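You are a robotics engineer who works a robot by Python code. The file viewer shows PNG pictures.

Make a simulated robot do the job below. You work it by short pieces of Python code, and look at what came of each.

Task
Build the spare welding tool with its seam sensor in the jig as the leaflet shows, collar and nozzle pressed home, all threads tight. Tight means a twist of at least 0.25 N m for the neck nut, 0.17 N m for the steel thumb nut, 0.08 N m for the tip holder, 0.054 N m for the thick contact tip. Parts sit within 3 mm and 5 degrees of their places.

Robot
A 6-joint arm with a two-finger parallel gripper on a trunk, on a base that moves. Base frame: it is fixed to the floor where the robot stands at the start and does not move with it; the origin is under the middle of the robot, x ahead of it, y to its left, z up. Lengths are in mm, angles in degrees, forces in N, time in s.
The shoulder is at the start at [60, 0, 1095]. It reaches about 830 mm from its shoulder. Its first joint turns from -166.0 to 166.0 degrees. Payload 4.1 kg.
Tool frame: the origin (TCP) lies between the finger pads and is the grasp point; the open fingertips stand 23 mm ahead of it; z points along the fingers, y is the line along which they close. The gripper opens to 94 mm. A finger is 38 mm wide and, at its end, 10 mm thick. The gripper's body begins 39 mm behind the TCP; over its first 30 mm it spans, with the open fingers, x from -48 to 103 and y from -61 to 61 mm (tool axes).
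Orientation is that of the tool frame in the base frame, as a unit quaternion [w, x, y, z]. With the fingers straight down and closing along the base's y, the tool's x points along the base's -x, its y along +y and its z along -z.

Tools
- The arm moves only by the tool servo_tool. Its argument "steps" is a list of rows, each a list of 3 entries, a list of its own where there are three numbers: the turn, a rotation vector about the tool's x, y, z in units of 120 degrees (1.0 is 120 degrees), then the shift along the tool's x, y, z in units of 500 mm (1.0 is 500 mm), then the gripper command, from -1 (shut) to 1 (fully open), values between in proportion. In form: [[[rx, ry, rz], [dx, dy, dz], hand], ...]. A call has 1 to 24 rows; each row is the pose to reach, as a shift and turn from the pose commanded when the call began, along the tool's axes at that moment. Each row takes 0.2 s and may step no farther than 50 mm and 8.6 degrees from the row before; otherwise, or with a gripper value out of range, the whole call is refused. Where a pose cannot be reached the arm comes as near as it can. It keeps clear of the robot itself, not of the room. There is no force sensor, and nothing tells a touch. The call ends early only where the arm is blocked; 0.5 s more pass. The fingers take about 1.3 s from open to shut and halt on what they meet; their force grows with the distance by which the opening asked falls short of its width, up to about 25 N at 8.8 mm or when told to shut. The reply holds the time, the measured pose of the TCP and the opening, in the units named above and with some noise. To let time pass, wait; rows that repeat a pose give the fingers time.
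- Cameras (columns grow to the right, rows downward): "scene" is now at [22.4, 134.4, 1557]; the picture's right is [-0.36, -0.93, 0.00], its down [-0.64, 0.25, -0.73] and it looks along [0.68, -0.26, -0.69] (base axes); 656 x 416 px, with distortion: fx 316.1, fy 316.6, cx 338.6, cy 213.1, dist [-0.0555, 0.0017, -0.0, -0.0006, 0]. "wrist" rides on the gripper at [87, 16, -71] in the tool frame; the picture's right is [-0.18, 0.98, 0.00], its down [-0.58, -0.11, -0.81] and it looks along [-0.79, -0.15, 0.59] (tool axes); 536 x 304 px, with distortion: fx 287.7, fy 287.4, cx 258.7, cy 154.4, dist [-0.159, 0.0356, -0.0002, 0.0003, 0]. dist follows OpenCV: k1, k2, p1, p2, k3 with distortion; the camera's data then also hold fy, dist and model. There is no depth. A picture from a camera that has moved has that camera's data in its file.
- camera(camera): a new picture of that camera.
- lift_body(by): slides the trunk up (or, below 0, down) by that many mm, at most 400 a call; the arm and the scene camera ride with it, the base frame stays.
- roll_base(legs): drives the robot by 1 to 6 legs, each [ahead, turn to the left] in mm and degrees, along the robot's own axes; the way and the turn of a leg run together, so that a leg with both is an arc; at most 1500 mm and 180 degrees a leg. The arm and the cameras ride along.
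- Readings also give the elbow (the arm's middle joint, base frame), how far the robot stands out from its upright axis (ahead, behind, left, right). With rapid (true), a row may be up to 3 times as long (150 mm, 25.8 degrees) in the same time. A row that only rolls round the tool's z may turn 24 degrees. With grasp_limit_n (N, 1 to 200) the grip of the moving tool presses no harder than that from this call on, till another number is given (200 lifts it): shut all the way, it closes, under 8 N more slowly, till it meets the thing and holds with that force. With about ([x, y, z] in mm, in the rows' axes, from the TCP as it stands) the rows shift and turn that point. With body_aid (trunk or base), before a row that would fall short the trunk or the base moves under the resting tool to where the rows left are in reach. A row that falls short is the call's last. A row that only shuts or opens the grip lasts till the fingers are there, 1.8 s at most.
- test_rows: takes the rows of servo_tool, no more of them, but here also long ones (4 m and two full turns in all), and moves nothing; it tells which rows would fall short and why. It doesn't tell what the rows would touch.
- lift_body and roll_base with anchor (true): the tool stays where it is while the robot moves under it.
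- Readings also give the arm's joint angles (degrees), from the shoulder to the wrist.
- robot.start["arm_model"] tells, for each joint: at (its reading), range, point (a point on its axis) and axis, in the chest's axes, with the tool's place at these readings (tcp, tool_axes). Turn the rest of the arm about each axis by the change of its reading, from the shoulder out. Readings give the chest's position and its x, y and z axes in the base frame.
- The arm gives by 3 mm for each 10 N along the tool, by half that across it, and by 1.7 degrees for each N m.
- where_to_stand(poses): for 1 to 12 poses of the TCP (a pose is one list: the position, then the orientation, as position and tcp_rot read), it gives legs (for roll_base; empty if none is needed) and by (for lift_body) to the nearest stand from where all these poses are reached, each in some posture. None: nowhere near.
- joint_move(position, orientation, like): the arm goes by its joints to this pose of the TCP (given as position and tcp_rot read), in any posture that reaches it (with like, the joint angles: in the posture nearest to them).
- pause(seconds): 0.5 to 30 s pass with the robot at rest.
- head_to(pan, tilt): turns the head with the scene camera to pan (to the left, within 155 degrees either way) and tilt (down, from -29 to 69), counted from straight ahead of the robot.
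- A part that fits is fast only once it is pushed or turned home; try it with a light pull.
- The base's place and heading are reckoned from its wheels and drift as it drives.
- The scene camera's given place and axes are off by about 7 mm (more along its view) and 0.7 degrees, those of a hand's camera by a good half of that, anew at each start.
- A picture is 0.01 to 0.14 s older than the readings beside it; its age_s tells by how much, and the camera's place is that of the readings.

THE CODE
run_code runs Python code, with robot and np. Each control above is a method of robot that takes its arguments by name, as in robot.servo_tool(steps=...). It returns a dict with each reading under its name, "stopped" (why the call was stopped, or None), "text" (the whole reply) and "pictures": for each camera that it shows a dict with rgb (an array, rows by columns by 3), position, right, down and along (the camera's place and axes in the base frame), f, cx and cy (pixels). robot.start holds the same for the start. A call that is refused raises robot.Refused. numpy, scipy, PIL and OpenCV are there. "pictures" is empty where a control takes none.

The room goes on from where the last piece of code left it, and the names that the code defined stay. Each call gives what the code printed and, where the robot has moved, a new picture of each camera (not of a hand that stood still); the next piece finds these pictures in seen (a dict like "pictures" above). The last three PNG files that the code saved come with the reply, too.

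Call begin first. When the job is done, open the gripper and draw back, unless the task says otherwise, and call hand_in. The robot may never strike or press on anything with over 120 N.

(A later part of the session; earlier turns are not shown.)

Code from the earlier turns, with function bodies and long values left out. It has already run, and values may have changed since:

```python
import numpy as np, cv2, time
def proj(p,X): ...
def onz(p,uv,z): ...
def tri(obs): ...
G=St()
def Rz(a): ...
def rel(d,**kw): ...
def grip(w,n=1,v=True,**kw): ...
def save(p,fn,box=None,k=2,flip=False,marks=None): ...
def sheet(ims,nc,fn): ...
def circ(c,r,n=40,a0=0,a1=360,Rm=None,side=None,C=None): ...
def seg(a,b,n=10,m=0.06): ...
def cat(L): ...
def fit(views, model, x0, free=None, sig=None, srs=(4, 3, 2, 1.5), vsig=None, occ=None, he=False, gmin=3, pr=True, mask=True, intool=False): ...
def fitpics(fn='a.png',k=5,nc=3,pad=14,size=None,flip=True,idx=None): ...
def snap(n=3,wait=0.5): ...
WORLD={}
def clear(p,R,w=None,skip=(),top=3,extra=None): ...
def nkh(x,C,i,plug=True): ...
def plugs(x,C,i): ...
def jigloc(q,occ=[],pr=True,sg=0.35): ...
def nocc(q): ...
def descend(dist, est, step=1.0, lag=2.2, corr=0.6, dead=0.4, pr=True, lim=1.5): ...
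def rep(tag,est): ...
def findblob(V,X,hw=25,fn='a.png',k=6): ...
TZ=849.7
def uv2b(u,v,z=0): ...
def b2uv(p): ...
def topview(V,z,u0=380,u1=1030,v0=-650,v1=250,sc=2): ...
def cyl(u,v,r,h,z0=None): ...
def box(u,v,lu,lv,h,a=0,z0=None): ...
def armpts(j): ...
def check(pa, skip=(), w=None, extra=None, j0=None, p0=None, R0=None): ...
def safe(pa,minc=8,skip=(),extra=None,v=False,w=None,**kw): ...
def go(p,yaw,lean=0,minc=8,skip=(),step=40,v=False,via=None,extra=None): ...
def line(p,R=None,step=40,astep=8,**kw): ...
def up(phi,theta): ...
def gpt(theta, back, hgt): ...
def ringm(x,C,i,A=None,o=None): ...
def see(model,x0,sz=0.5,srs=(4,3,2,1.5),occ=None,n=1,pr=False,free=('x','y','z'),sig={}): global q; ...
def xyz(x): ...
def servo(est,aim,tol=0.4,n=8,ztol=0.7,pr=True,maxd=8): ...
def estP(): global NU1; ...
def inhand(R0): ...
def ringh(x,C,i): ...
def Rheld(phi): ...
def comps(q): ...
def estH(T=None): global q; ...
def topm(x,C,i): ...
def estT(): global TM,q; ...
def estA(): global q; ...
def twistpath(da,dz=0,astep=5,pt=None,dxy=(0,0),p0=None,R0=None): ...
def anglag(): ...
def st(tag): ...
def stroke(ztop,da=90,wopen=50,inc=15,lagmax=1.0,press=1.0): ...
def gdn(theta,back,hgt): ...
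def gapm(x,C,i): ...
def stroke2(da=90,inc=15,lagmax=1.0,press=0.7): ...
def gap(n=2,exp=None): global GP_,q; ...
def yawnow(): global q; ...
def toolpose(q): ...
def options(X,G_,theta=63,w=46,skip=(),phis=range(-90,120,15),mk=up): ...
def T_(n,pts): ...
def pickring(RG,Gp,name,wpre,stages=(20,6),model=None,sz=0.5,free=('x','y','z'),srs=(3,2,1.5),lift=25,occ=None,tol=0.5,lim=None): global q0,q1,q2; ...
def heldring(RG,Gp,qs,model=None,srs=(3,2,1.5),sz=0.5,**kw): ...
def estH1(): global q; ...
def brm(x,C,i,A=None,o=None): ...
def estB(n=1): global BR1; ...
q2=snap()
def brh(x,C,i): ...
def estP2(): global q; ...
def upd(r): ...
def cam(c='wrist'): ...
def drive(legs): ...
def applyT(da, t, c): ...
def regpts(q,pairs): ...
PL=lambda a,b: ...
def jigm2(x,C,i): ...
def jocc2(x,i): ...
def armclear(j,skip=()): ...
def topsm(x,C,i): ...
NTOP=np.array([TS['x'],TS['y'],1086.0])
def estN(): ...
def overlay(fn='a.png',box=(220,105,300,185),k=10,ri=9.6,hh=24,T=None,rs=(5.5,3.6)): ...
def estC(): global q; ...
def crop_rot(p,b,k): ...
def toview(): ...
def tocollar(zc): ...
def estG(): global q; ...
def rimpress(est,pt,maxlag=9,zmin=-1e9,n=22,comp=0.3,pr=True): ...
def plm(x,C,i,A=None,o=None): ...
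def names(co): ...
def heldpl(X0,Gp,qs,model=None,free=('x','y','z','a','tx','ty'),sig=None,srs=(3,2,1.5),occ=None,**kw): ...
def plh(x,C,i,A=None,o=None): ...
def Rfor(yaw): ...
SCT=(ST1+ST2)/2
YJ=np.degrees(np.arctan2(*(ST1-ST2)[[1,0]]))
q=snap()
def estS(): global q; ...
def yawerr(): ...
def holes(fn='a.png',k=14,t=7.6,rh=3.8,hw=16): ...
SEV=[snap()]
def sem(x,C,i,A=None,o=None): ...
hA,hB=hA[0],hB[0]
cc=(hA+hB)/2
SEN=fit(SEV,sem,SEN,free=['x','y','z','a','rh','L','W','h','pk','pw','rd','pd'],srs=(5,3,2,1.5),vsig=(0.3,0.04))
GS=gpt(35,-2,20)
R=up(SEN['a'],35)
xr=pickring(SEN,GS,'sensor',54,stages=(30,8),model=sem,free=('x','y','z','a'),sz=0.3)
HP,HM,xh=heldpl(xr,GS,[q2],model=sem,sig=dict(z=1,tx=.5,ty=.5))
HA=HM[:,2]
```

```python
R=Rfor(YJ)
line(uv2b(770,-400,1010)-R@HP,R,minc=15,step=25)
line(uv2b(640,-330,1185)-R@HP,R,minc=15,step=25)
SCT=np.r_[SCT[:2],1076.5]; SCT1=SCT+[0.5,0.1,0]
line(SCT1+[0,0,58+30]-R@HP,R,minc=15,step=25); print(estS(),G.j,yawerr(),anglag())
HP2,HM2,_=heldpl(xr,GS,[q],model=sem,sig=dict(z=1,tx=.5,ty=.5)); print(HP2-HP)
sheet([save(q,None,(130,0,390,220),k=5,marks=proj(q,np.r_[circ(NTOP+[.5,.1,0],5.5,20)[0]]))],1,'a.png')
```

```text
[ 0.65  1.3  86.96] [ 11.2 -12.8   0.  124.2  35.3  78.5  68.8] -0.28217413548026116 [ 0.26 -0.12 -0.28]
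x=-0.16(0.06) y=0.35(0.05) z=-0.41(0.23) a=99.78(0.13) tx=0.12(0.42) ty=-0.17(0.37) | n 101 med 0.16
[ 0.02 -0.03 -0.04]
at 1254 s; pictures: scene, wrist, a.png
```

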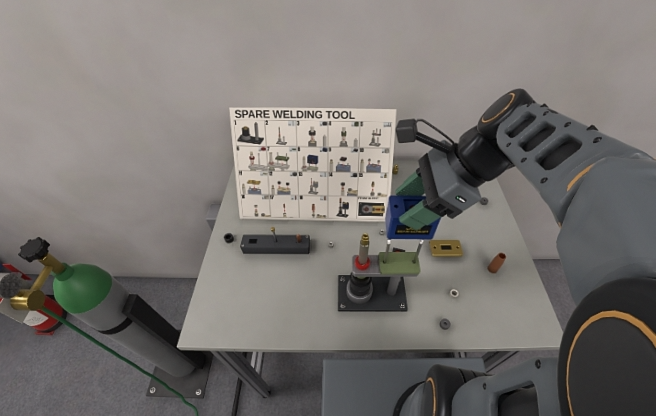

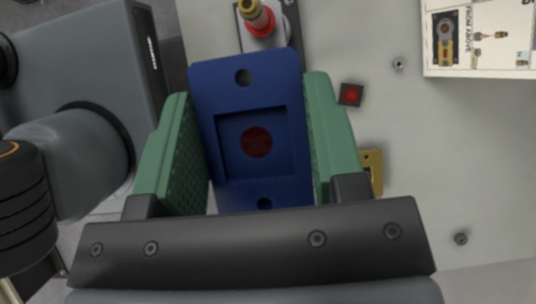

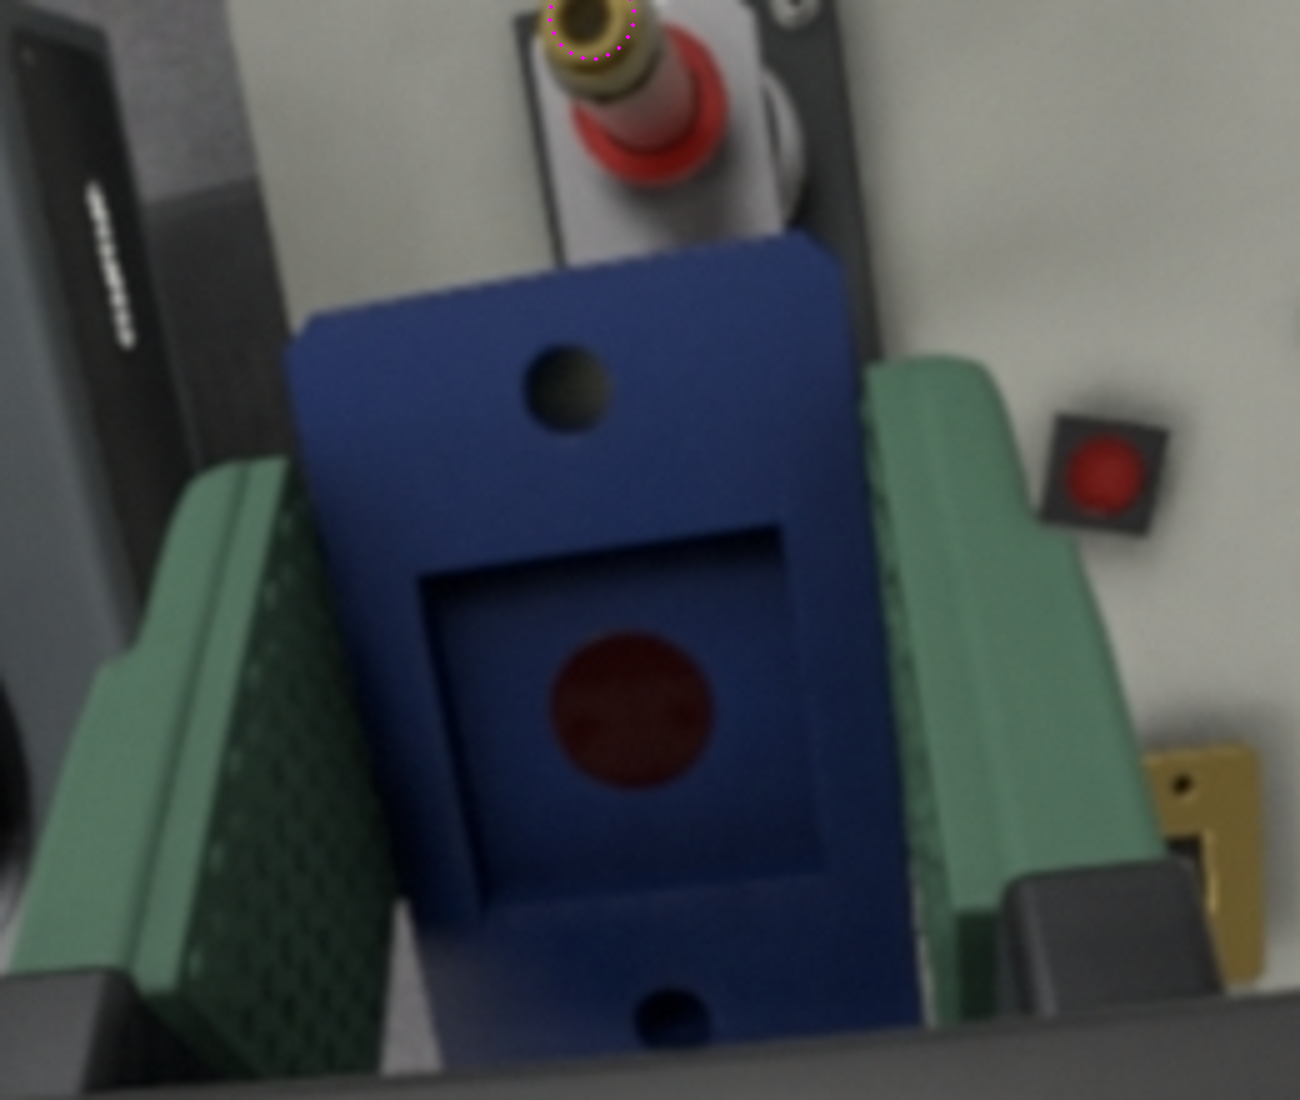

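```python
HPT=HP.copy(); HP=HPT-58*HA; SCT1=SCT+[0.3,0.15,0]
e=estS(); rel([-e[0],-e[1],9-e[2]],step=8,v=False); servo(estS,[0,0,3],tol=0.4,maxd=12); print(yawerr(),anglag())
ok=descend(14,estS,step=1.2,lag=2.5); print(yawerr(),anglag())
HP2,HM2,_=heldpl(xr,GS,[q],model=sem,sig=dict(z=1,tx=2,ty=2)); print(HP2-HPT)
s=cam('scene'); sheet([save(s,None,(340,170,460,290),k=7)],1,'a.png')
```

```text
servo [-0.52 -0.38  6.24]
  servo [-0.66  0.53  1.23]
  servo [ 0.99 -0.63 -0.23]
  servo [-0.3  -0.03 -0.37]
-0.32545717648048367 [ 0.24 -0.14 -0.33]
  e [ 0.03 -0.67  1.43] lag 0.25 cmd [ 0.    0.   -1.17] w 47.8
  e [ 0.26 -0.22  0.76] lag 0.75 cmd [ 0.    0.4  -2.33] w 47.8
  e [ 0.19  0.01 -0.27] lag 0.88 cmd [ 0.   0.4 -3.5] w 47.8
  e [ 0.54 -0.48 -1.61] lag 0.71 cmd [ 0.    0.4  -4.67] w 47.8
  e [-0.96  0.36 -2.6 ] lag 0.88 cmd [-0.32  0.69 -5.83] w 47.8
  e [ 0.38  1.56 -4.27] lag 0.39 cmd [ 0.25  0.69 -7.  ] w 47.8
  e [-0.68  0.08 -5.18] lag 0.64 cmd [ 0.25 -0.25 -8.17] w 47.8
  e [ 0.13  0.19 -6.25] lag 0.73 cmd [ 0.66 -0.25 -9.33] w 47.8
  e [-0.45 -0.49 -7.3 ] lag 0.85 cmd [  0.66  -0.25 -10.5 ] w 47.8
  e [ 1.05 -0.47 -8.4 ] lag 0.92 cmd [  0.93   0.05 -11.67] w 47.8
  e [ -0.54   0.78 -10.06] lag 0.42 cmd [  0.3    0.33 -12.83] w 47.8
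  e [ -0.28  -0.38 -10.64] lag 1.02 cmd [  0.62  -0.14 -14.  ] w 47.8
-0.3247478911673056 [ 0.24 -0.1  -0.33]
x=-0.13(0.07) y=0.36(0.05) z=-0.41(0.25) a=99.74(0.14) tx=0.17(0.75) ty=-0.32(0.51) | n 101 med 0.16
[ 0.02  0.   -0.04]
at 1272 s; pictures: scene, wrist, a.png
```

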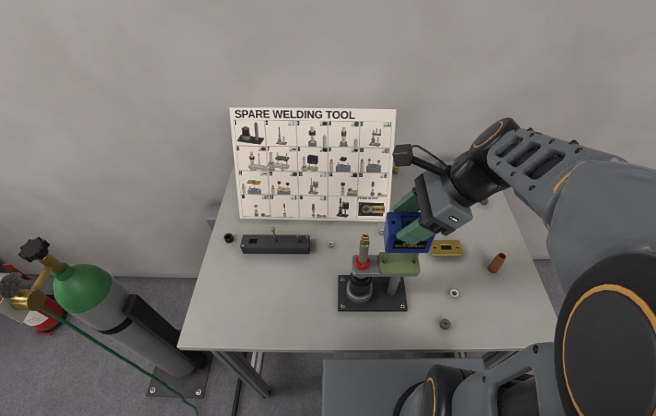

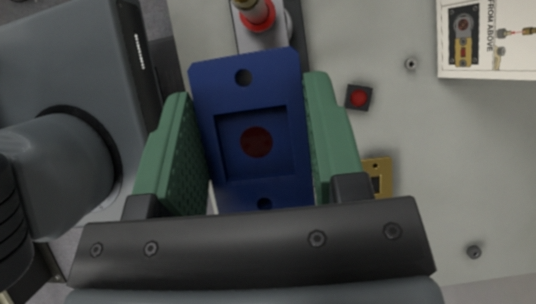

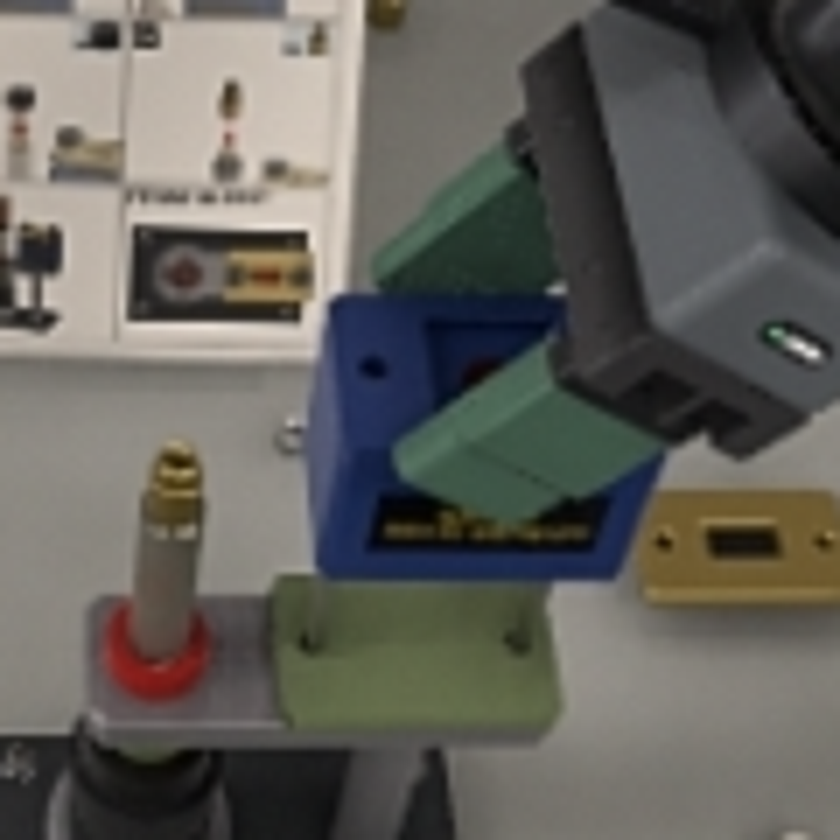

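```python
print(clear(G.cp+[0,0,-71],G.cR,48,()))
ok=descend(64,estS,step=4,lag=3,lim=2)
if ok:
    ok=descend(11,estS,step=1,lag=2.0,lim=1); print('bottom',(q['P']+q['Rt']@HP)[2])
```

```text
[(10.6, 'st2'), (20.7, 'st1'), (37.9, 'gplate')]
  e [  0.41  -0.68 -14.7 ] lag -0.16 cmd [ 0.  0. -4.] w 47.8
  e [ -0.2    0.85 -19.15] lag -0.62 cmd [-0.25  0.41 -8.  ] w 47.8
  e [  0.55  -0.1  -23.19] lag -0.65 cmd [ -0.25  -0.11 -12.  ] w 47.8
  e [ -0.83   0.02 -27.49] lag -0.96 cmd [ -0.58  -0.11 -16.  ] w 47.8
  e [  0.66  -0.61 -31.38] lag -0.85 cmd [ -0.08  -0.11 -20.  ] w 47.8
  e [  1.21  -0.07 -35.27] lag -0.74 cmd [ -0.48   0.26 -24.  ] w 47.8
  e [  0.36  -0.23 -39.93] lag -1.39 cmd [ -1.21   0.26 -28.  ] w 47.8
  e [ -0.01   0.86 -43.6 ] lag -1.07 cmd [ -1.21   0.26 -32.  ] w 47.8
  e [  0.64  -0.31 -47.04] lag -0.51 cmd [ -1.21  -0.26 -36.  ] w 47.8
  e [  0.59  -0.41 -51.43] lag -0.90 cmd [ -1.59  -0.26 -40.  ] w 47.8
  e [ -0.46  -0.22 -55.49] lag -0.95 cmd [ -1.94  -0.01 -44.  ] w 47.8
  e [ -1.12  -0.   -59.3 ] lag -0.76 cmd [ -1.67  -0.01 -48.  ] w 47.8
  e [ -1.47   0.22 -62.54] lag -0.01 cmd [ -1.    -0.01 -52.  ] w 47.8
  e [  0.23   0.07 -66.92] lag -0.38 cmd [ -0.11  -0.01 -56.  ] w 47.8
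  e [  0.75   0.28 -70.44] lag 0.09 cmd [ -0.11  -0.01 -60.  ] w 47.8
  e [  0.38   0.04 -74.37] lag 0.16 cmd [ -0.57  -0.01 -64.  ] w 47.8
  e [  0.45  -0.13 -75.33] lag 0.03 cmd [ 0.  0. -1.] w 47.8
  e [  0.65  -0.04 -75.58] lag 0.78 cmd [-0.27  0.   -2.  ] w 47.8
  e [  0.61   0.11 -77.57] lag -0.21 cmd [-0.66  0.   -3.  ] w 47.8
  e [  0.65   0.15 -78.33] lag 0.03 cmd [-1.  0. -4.] w 47.8
  e [  1.11  -0.64 -79.71] lag -0.35 cmd [-1.  0. -5.] w 47.8
  e [  0.85  -0.24 -81.01] lag -0.66 cmd [-1.    0.38 -6.  ] w 47.8
  e [ -0.12  -1.05 -81.94] lag -0.58 cmd [-1.    0.38 -7.  ] w 47.8
  e [ -0.08  -0.86 -81.86] lag 0.50 cmd [-1.  1. -8.] w 47.8
  e [  0.39  -0.82 -81.72] lag 1.64 cmd [-1.  1. -9.] w 47.8
  e [  0.39  -0.81 -81.72] lag 2.63 cmd [ -1.   1. -10.] w 47.8
  lagging: stop
bottom 994.7775019143423
at 1299 s; pictures: scene, wrist
```

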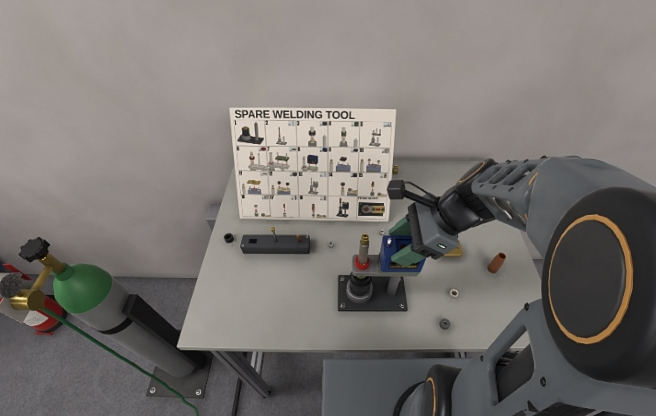

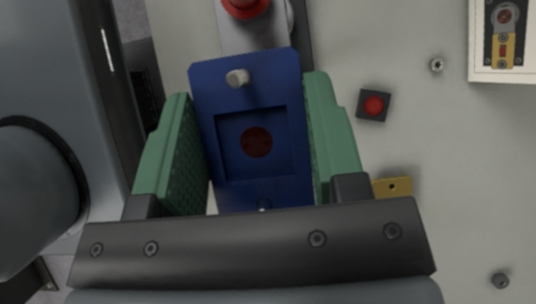

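```python
rel([0,0,2.0],v=False); grip(66,v=False)
WORLD['sensor']=('b',np.r_[SCT[:2],1024.],Rz(YJ),np.array([40,24,29.]))
line(G.cp+[0,0,30],minc=3,step=10); qa=snap()
line(G.cp+[0,0,30]+Rz(YJ)@[-10,0,0],up(YJ,45),minc=5,step=15); qb=snap()
SEJ=dict(SEN); SEJ.update(x=SCT[0],y=SCT[1],z=1053,a=YJ)
SEJ=fit([qa,qb],sem,SEJ,free=['x','y','z','a'],srs=(4,3,2,1.5),vsig=(0.3,0.04)); fitpics(k=5,nc=2,fn='b.png'); print(xyz(SEJ)-SCT)
W0_=uv2b(619,-266.5,TZ+10)
R=up(90,35); line(W0_+[0,0,215]-R@gpt(63,0,0),R,minc=15); line(W0_+[0,0,60]-Rz(90)@[10,0,0]-R@gpt(63,0,0),R,minc=12); WV=[snap()]; print(G.j)
sheet([save(WV[0],None,(160,20,360,200),k=5)],1,'a.png')
```

```text
x=555.04(0.22) y=-112.70(0.22) z=1052.87(0.27) a=103.15(0.10) | n 286 med 0.15
view corr [[-0.19  0.03  0.05  0.    0.    0.  ]
 [ 0.19 -0.03 -0.05 -0.   -0.   -0.  ]]
[  0.5   -0.6  -23.63]
[ 13.7  26.1   0.  122.2  53.1  45.9  47.1]
at 1307 s; pictures: scene, wrist, b.png, a.png
```

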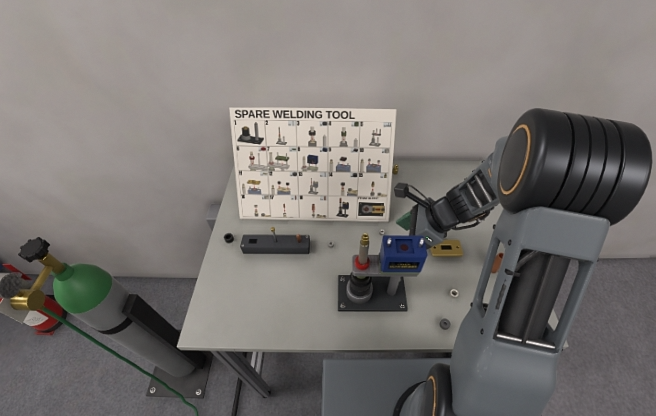

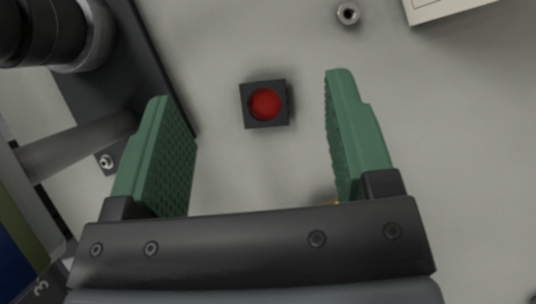

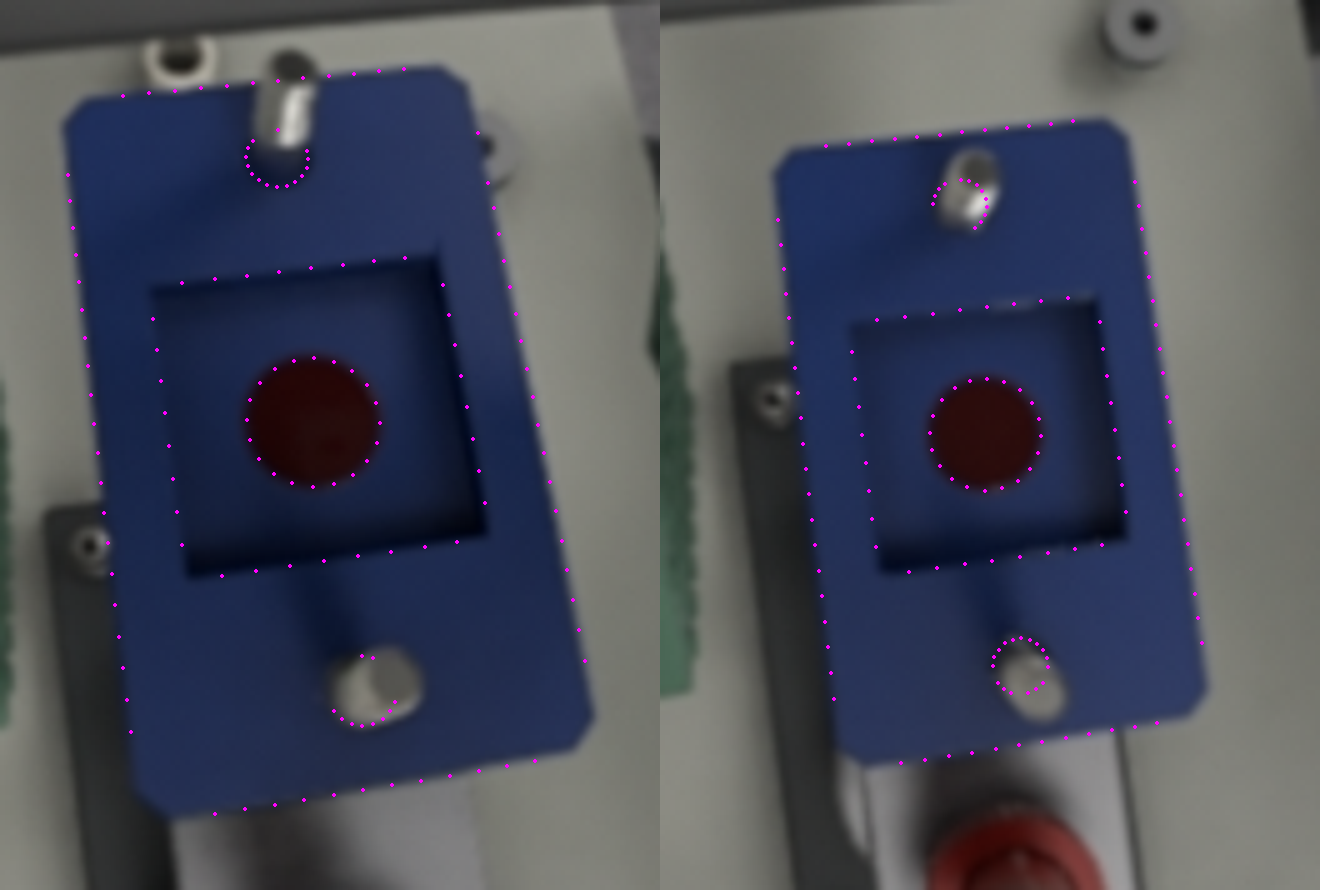

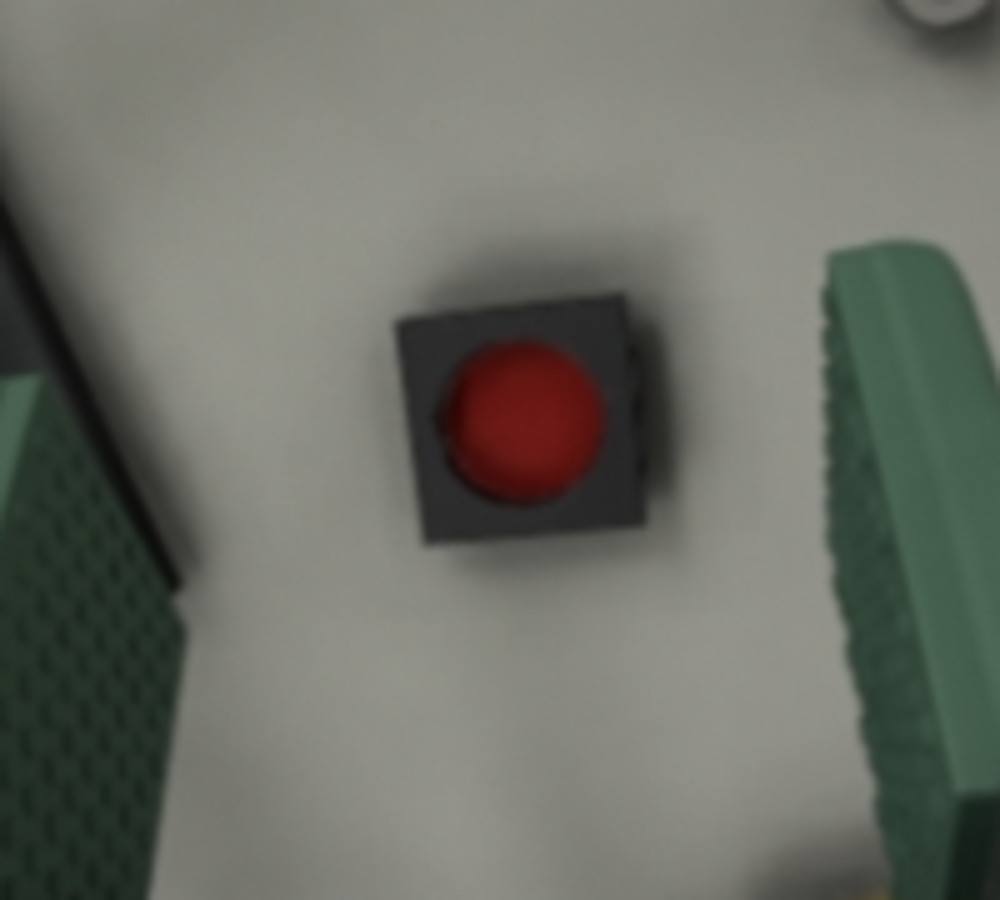

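```python
def wim(x,C,i,A=None,o=None):
    A=(np.eye(3) if A is None else A)@Rz(x['a']); o=xyz(x) if o is None else o; P=lambda u,v,w:o+A@[u,v,w]
    L=[]; Cl=A.T@(C-o); c=1.5
    for sg in (1,-1):
        z=-x['h'] if sg*Cl[1]>x['W']/2+8 else 0; L.append(seg(P(-x['L']/2+c,sg*x['W']/2,z),P(x['L']/2-c,sg*x['W']/2,z),14))
        z=-x['h'] if sg*Cl[0]>x['L']/2+8 else 0; L.append(seg(P(sg*x['L']/2,-x['W']/2+c,z),P(sg*x['L']/2,x['W']/2-c,z),14))
    L.append(circ(o,x['rd'],14,side=(-70,70),C=C,Rm=A))
    return cat(L)
cw=[onz(WV[0],(160+u_/5-.4,20+v_/5-.4),TZ+10) for u_,v_ in [(395,322),(625,293),(646,522),(424,546)]]; print(cw); cc=np.mean(cw,0)
aw=np.degrees(np.arctan2(*(cw[0]+cw[1]-cw[2]-cw[3])[[1,0]])); print(aw,np.linalg.norm(cw[0]-cw[1]),np.linalg.norm(cw[1]-cw[2]))
R=up(aw,0); line(cc+[0,0,50]+Rz(aw)@[5,0,0],R,minc=10); WV.append(snap()); print(G.j)
WIN=dict(x=cc[0],y=cc[1],z=cc[2],a=aw,L=30,W=30,h=10,rd=11)
WIN=fit(WV,wim,WIN,free=['x','y','z','a','L','W','h','rd'],srs=(5,3,2,1.5),vsig=(0.3,0.04)); fitpics(k=10,nc=2)
```

```text
[array([647.87, -99.01, 859.7 ]), array([679.73, -99.86, 859.7 ]), array([ 678.38, -131.81,  859.7 ]), array([ 646.4 , -131.05,  859.7 ])]
87.46621340398046 31.86746957751698 31.98137712958141
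[ -3.   28.9   0.  118.5  -0.1  32.5 109.3]
x=662.93(0.25) y=-115.47(0.39) z=861.97(0.74) a=87.52(0.29) L=31.70(0.21) W=30.94(0.19) h=11.76(0.32) rd=11.65(0.11) | n 140 med 0.08
view corr [[ 0.09 -0.01 -0.   -0.   -0.   -0.  ]
 [-0.09  0.01  0.    0.   -0.    0.  ]]
at 1309 s; pictures: scene, wrist, a.png
```

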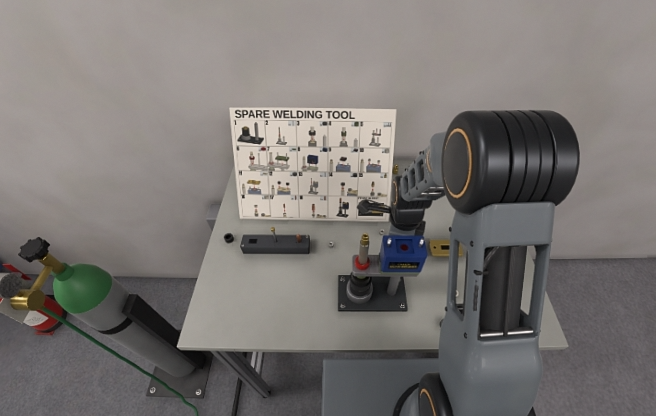

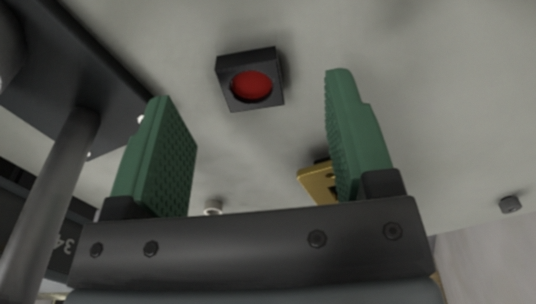

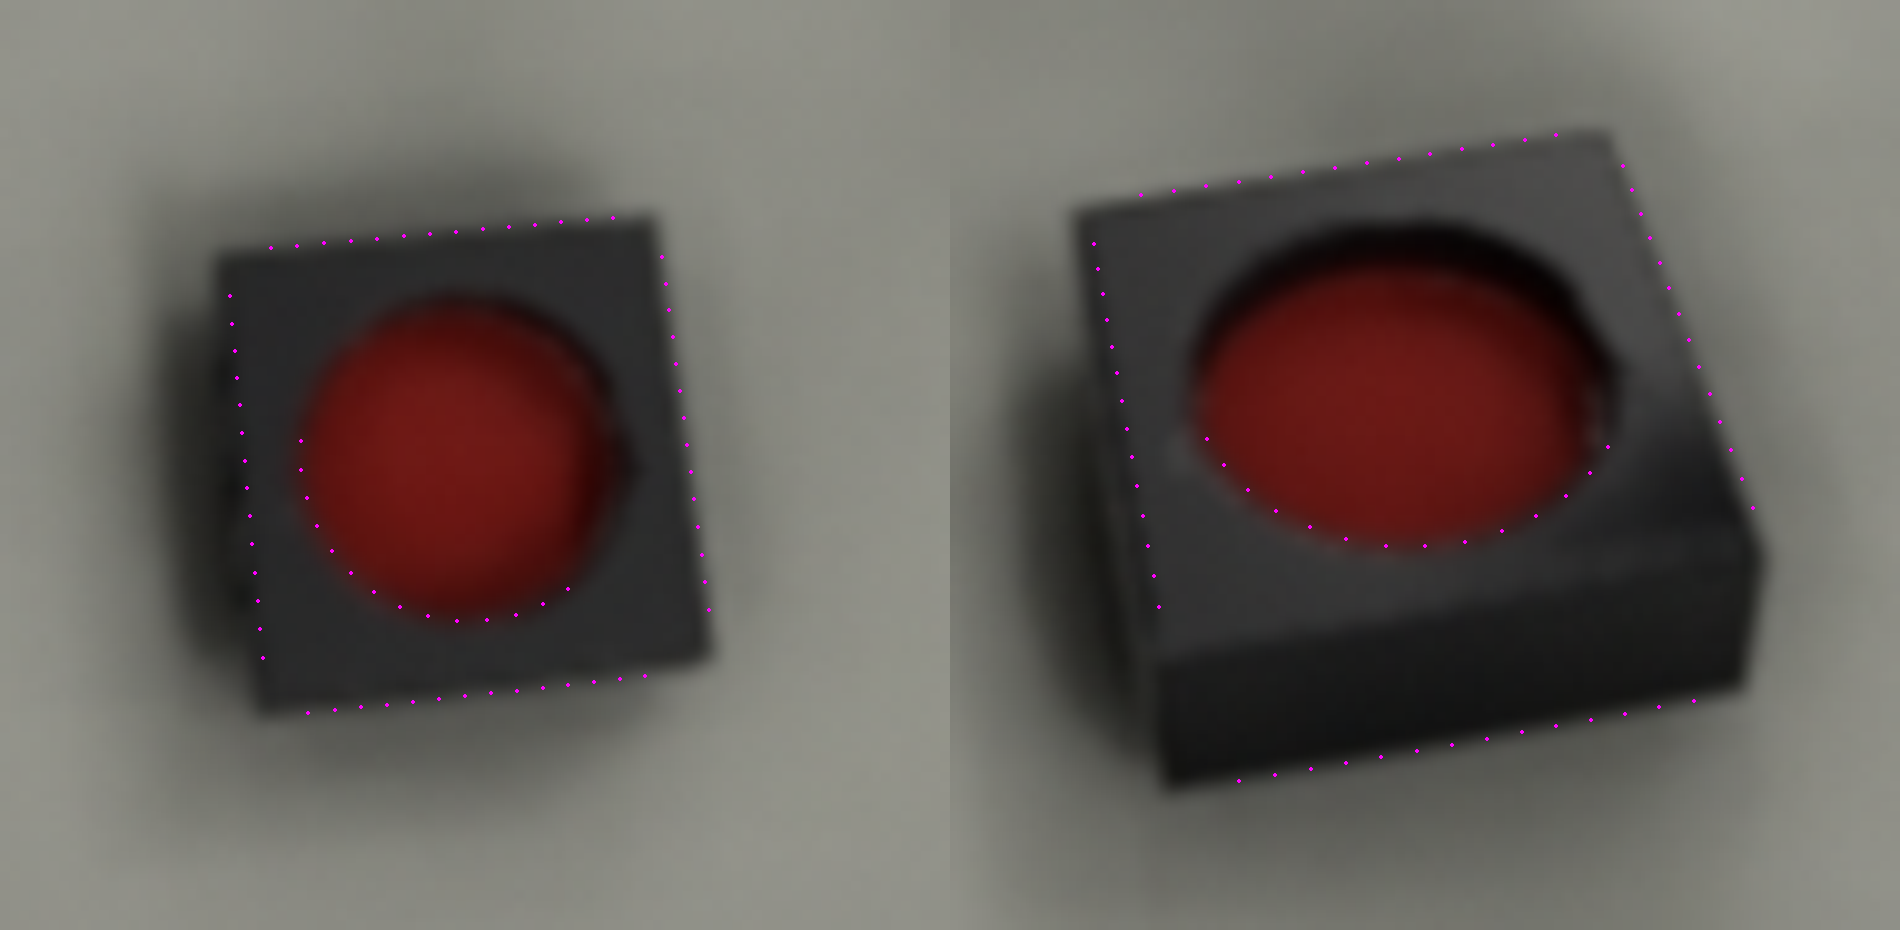

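```python
def wim(x,C,i,A=None,o=None):
    A=(np.eye(3) if A is None else A)@Rz(x['a']); o=xyz(x) if o is None else o; P=lambda u,v,w:o+A@[u,v,w]
    L=[]; Cl=A.T@(C-o); c=1.5
    for sg in (1,-1):
        if not x.get('ns') and sg*Cl[1]<x['W']/2: L.append(seg(P(-x['L']/2+c,sg*x['W']/2,0),P(x['L']/2-c,sg*x['W']/2,0),14))
        z=-x['h'] if sg*Cl[0]>x['L']/2+8 else 0; L.append(seg(P(sg*x['L']/2,-x['W']/2+c,z),P(sg*x['L']/2,x['W']/2-c,z),14))
        if Cl[0]>x['L']/2+20: L.append(seg(P(x['L']/2,sg*x['W']/2,-1.5),P(x['L']/2,sg*x['W']/2,-x['h']+1),6))
    L.append(circ(o,x['rd'],14,side=(-70,70),C=C,Rm=A)); L.append(circ(o,x['rd'],14,side=(120,240),C=C,Rm=A))
    return cat(L)
WIN.update(L=31.4,W=31.4,h=12,z=861.7,rd=12)
WIN=fit(WV[1:],wim,WIN,free=['x','y','a','L','W','rd'],srs=(3,2,1.5)); fitpics(k=8,nc=2,fn='b.png')
GW=np.array([0,0,17.6]); grip(46,v=False)
xr=pickring(WIN,GW,'filt',37,stages=(20,7),model=wim,free=('x','y','z','a'),sz=0.3)
HP,HM,xh=heldpl(xr,GW,[q2],model=wim,sig=dict(z=.7,tx=.3,ty=.3),ns=1,free=('x','y','z','a','tx','ty','L','W')); HA=HM[:,2]; print(HP,HM); fitpics(k=8)
```

```text
x=663.37(0.08) y=-115.69(0.07) a=87.15(0.38) L=31.50(0.16) W=31.68(0.17) rd=11.50(0.08) | n 82 med 0.15
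at [ 0.12 -0.18  0.13] [ 663.35 -115.14  861.9 ]
grip p [ 663.8  -114.83  880.4 ] yaw -92.7 w 31.3 e [1.81 2.11 0.16] ea [-0.08 -0.08 -0.12] j [ -2.3  33.  118.9  -0.1  28.  108.6]
x=0.05(0.19) y=0.20(0.48) z=-0.10(0.48) a=87.40(0.52) tx=0.04(0.28) ty=-0.02(0.27) L=31.31(0.26) W=31.51(0.61) | n 56 med 0.05
[ 0.2   0.04 17.7 ] [[ 1. -0. -0.]
 [-0. -1.  0.]
 [-0. -0. -1.]]
at 1322 s; pictures: scene, wrist, b.png, a.png
```

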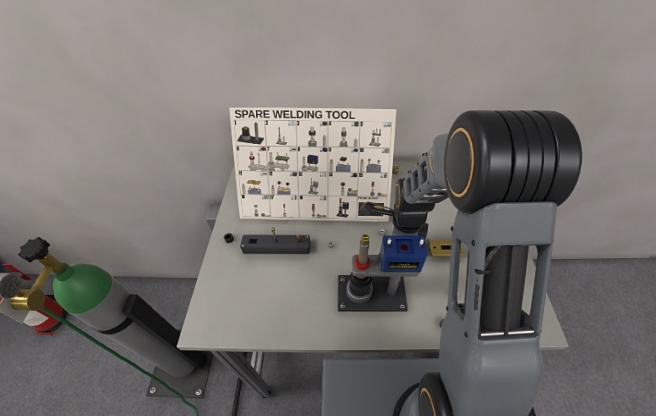

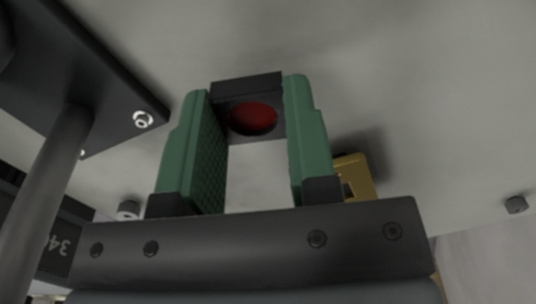

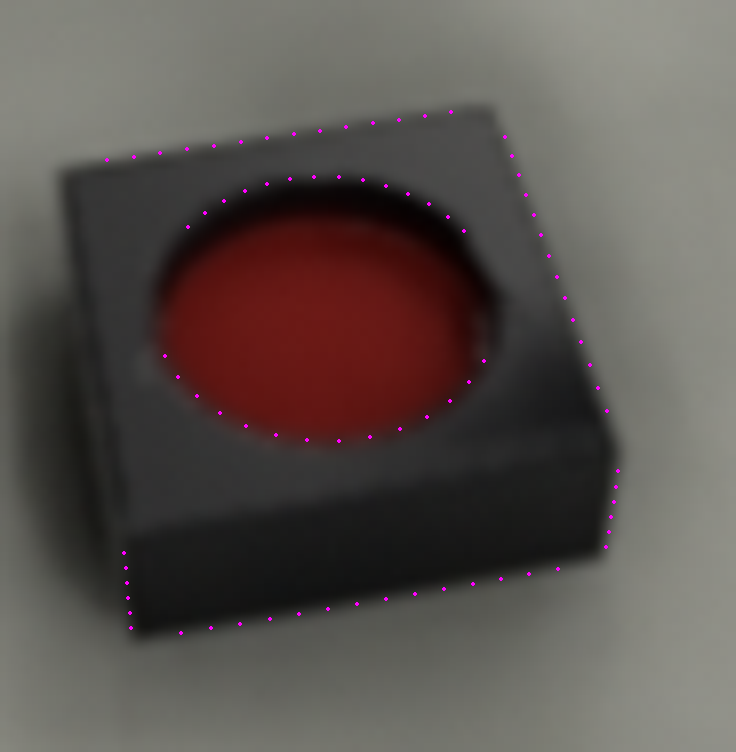

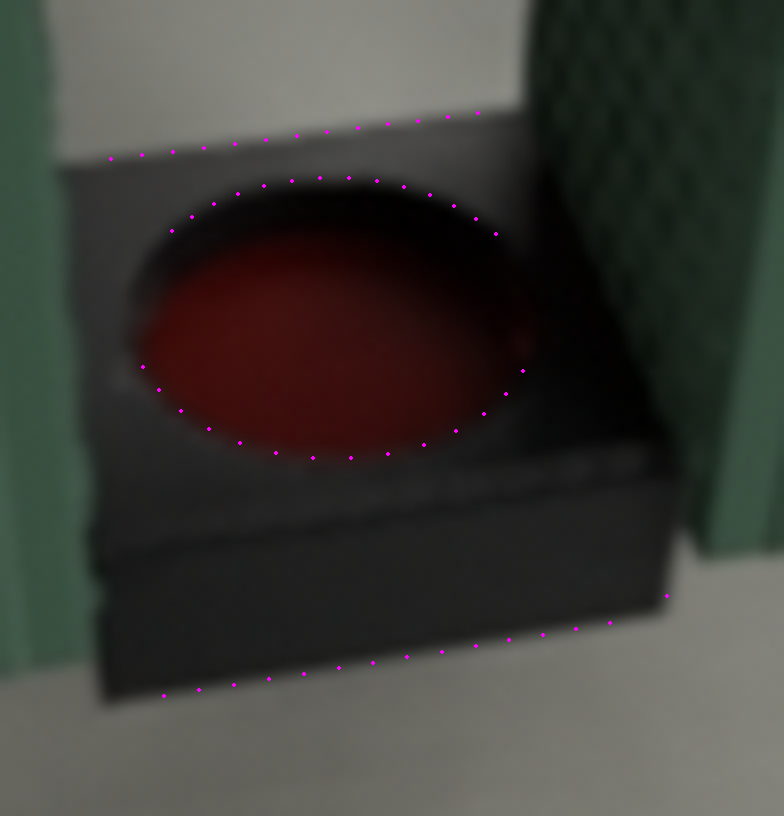

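```python
R=Rfor(SEJ['a'])
line(np.r_[G.cp[:2]+[15,0],1130],minc=8); line(xyz(SEJ)+[0,0,65]-R@HP,R,minc=15)
print(clear(xyz(SEJ)+[0,0,7]-R@HP,R,31,()),G.j)
line(xyz(SEJ)+[0,0,34]-R@HP,R,minc=5,step=10); q=snap()
def sem2(x,C,i):
    A=Rz(x['a']); o=xyz(x); P=lambda u,v,w:o+A@[u,v,w]; L=[]
    for sg in (1,-1):
        L.append(seg(P(x.get('u0',5),sg*x['W']/2,0),P(35,sg*x['W']/2,0),16)); L.append(seg(P(x.get('u0',5),sg*x['pw']/2,0),P(15,sg*x['pw']/2,0),8))
        L.append(seg(P(x['pk']/2,sg*8,0),P(x['pk']/2,sg*15,0),6)); L.append(seg(P(x['L']/2,sg*8,0),P(x['L']/2,sg*19,0),8))
    return cat(L)
pts=lambda x:sem2(x,q['position'],0)[0]
sheet([save(q,None,(150,0,350,150),k=8,marks=proj(q,pts(SEJ)))],1,'a.png')
```

```text
[(1.5, 'sensor'), (15.4, 'st2'), (16.3, 'st1')] [ -8.2 -12.9   0.  125.2   0.2  67.6  98.6]
at 1327 s; pictures: scene, wrist, a.png
```

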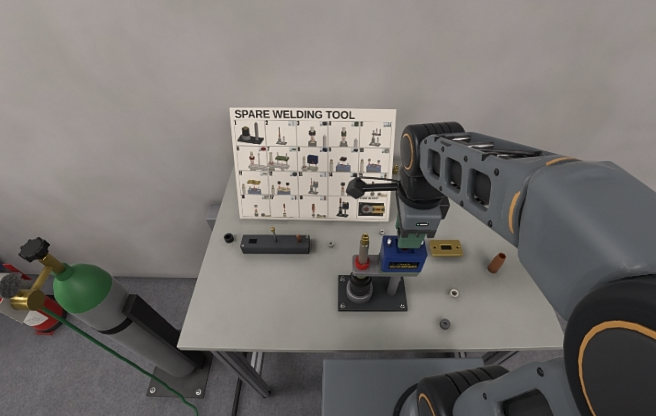

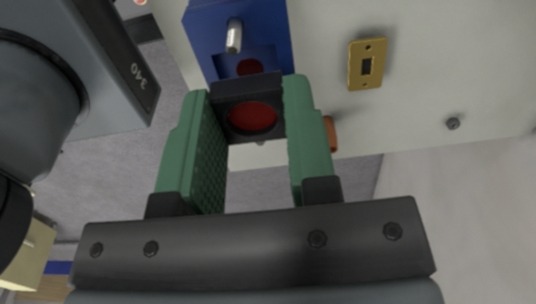

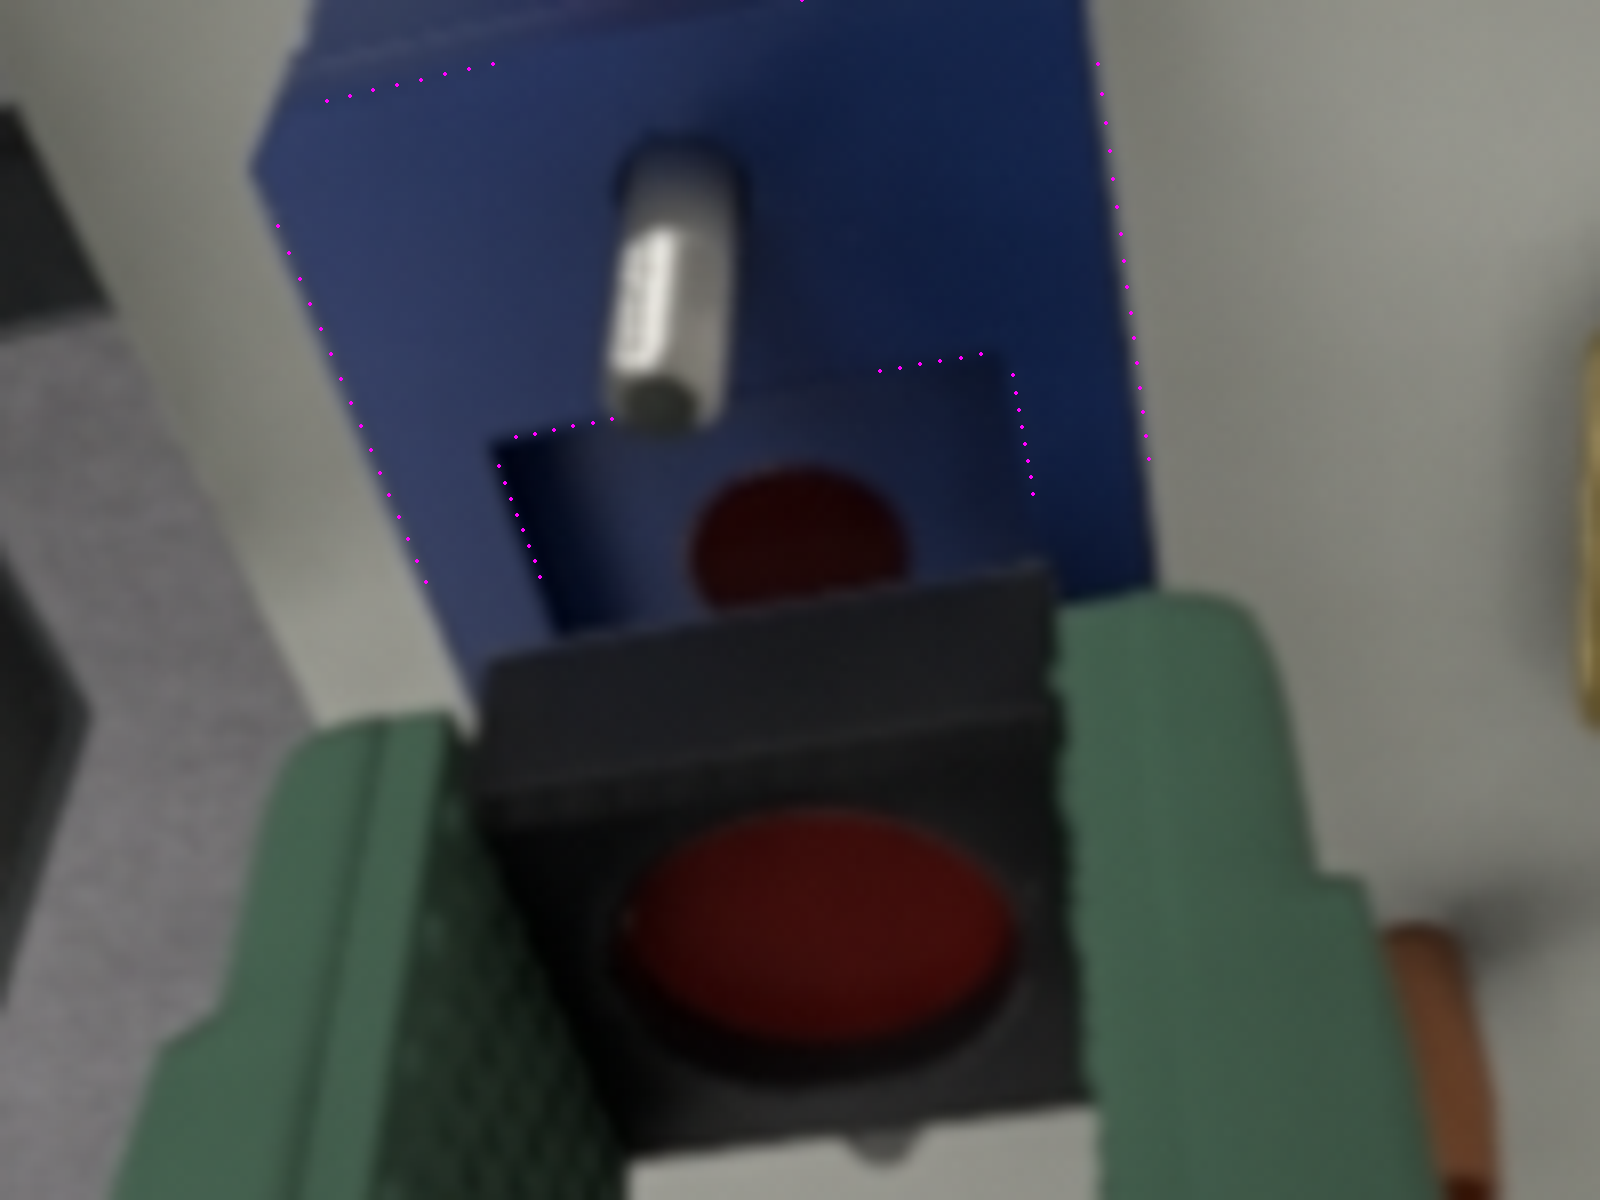

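```python
SCT1=xyz(SEJ).copy(); YJ0=YJ; YJ=SEJ['a']
e=estS(); rel([-e[0],-e[1],18-e[2]],step=6,v=False); servo(estS,[0,0,13.7],tol=0.3,maxd=8,n=10); print(yawerr(),anglag()); qa=q
ok=descend(8,estS,step=1,lag=2.0,dead=0.3); print(yawerr(),anglag())
sheet([save(k_,None,(190,20,320,150),k=7) for k_ in (qa,q)],2,'a.png')
```

```text
servo [0.5  0.64 3.56]
  servo [-0.27 -0.04  1.  ]
  servo [-0.13  0.15 -0.09]
-0.13666060269397917 [ 0.26  0.01 -0.14]
  e [-0.98 -1.05 12.51] lag -0.11 cmd [ 0.  0. -1.] w 30.5
  e [ 0.58  0.28 12.11] lag 0.50 cmd [ 0.59  0.63 -2.  ] w 30.5
  e [-0.65  0.19 11.12] lag 0.51 cmd [ 0.24  0.63 -3.  ] w 30.5
  e [-0.23  0.42  9.62] lag 0.00 cmd [ 0.63  0.63 -4.  ] w 30.5
  e [-0.19  0.42  9.64] lag 1.02 cmd [ 0.63  0.38 -5.  ] w 30.5
  e [ 0.06 -0.3   8.04] lag 0.42 cmd [ 0.63  0.13 -6.  ] w 30.5
  e [ 0.05 -0.3   7.59] lag 0.97 cmd [ 0.63  0.13 -7.  ] w 30.5
  e [ 0.72 -0.19  7.03] lag 1.42 cmd [ 0.63  0.31 -8.  ] w 30.5
-0.14892855251679293 [ 0.14  0.1  -0.15]
at 1339 s; pictures: scene, wrist, a.png
```

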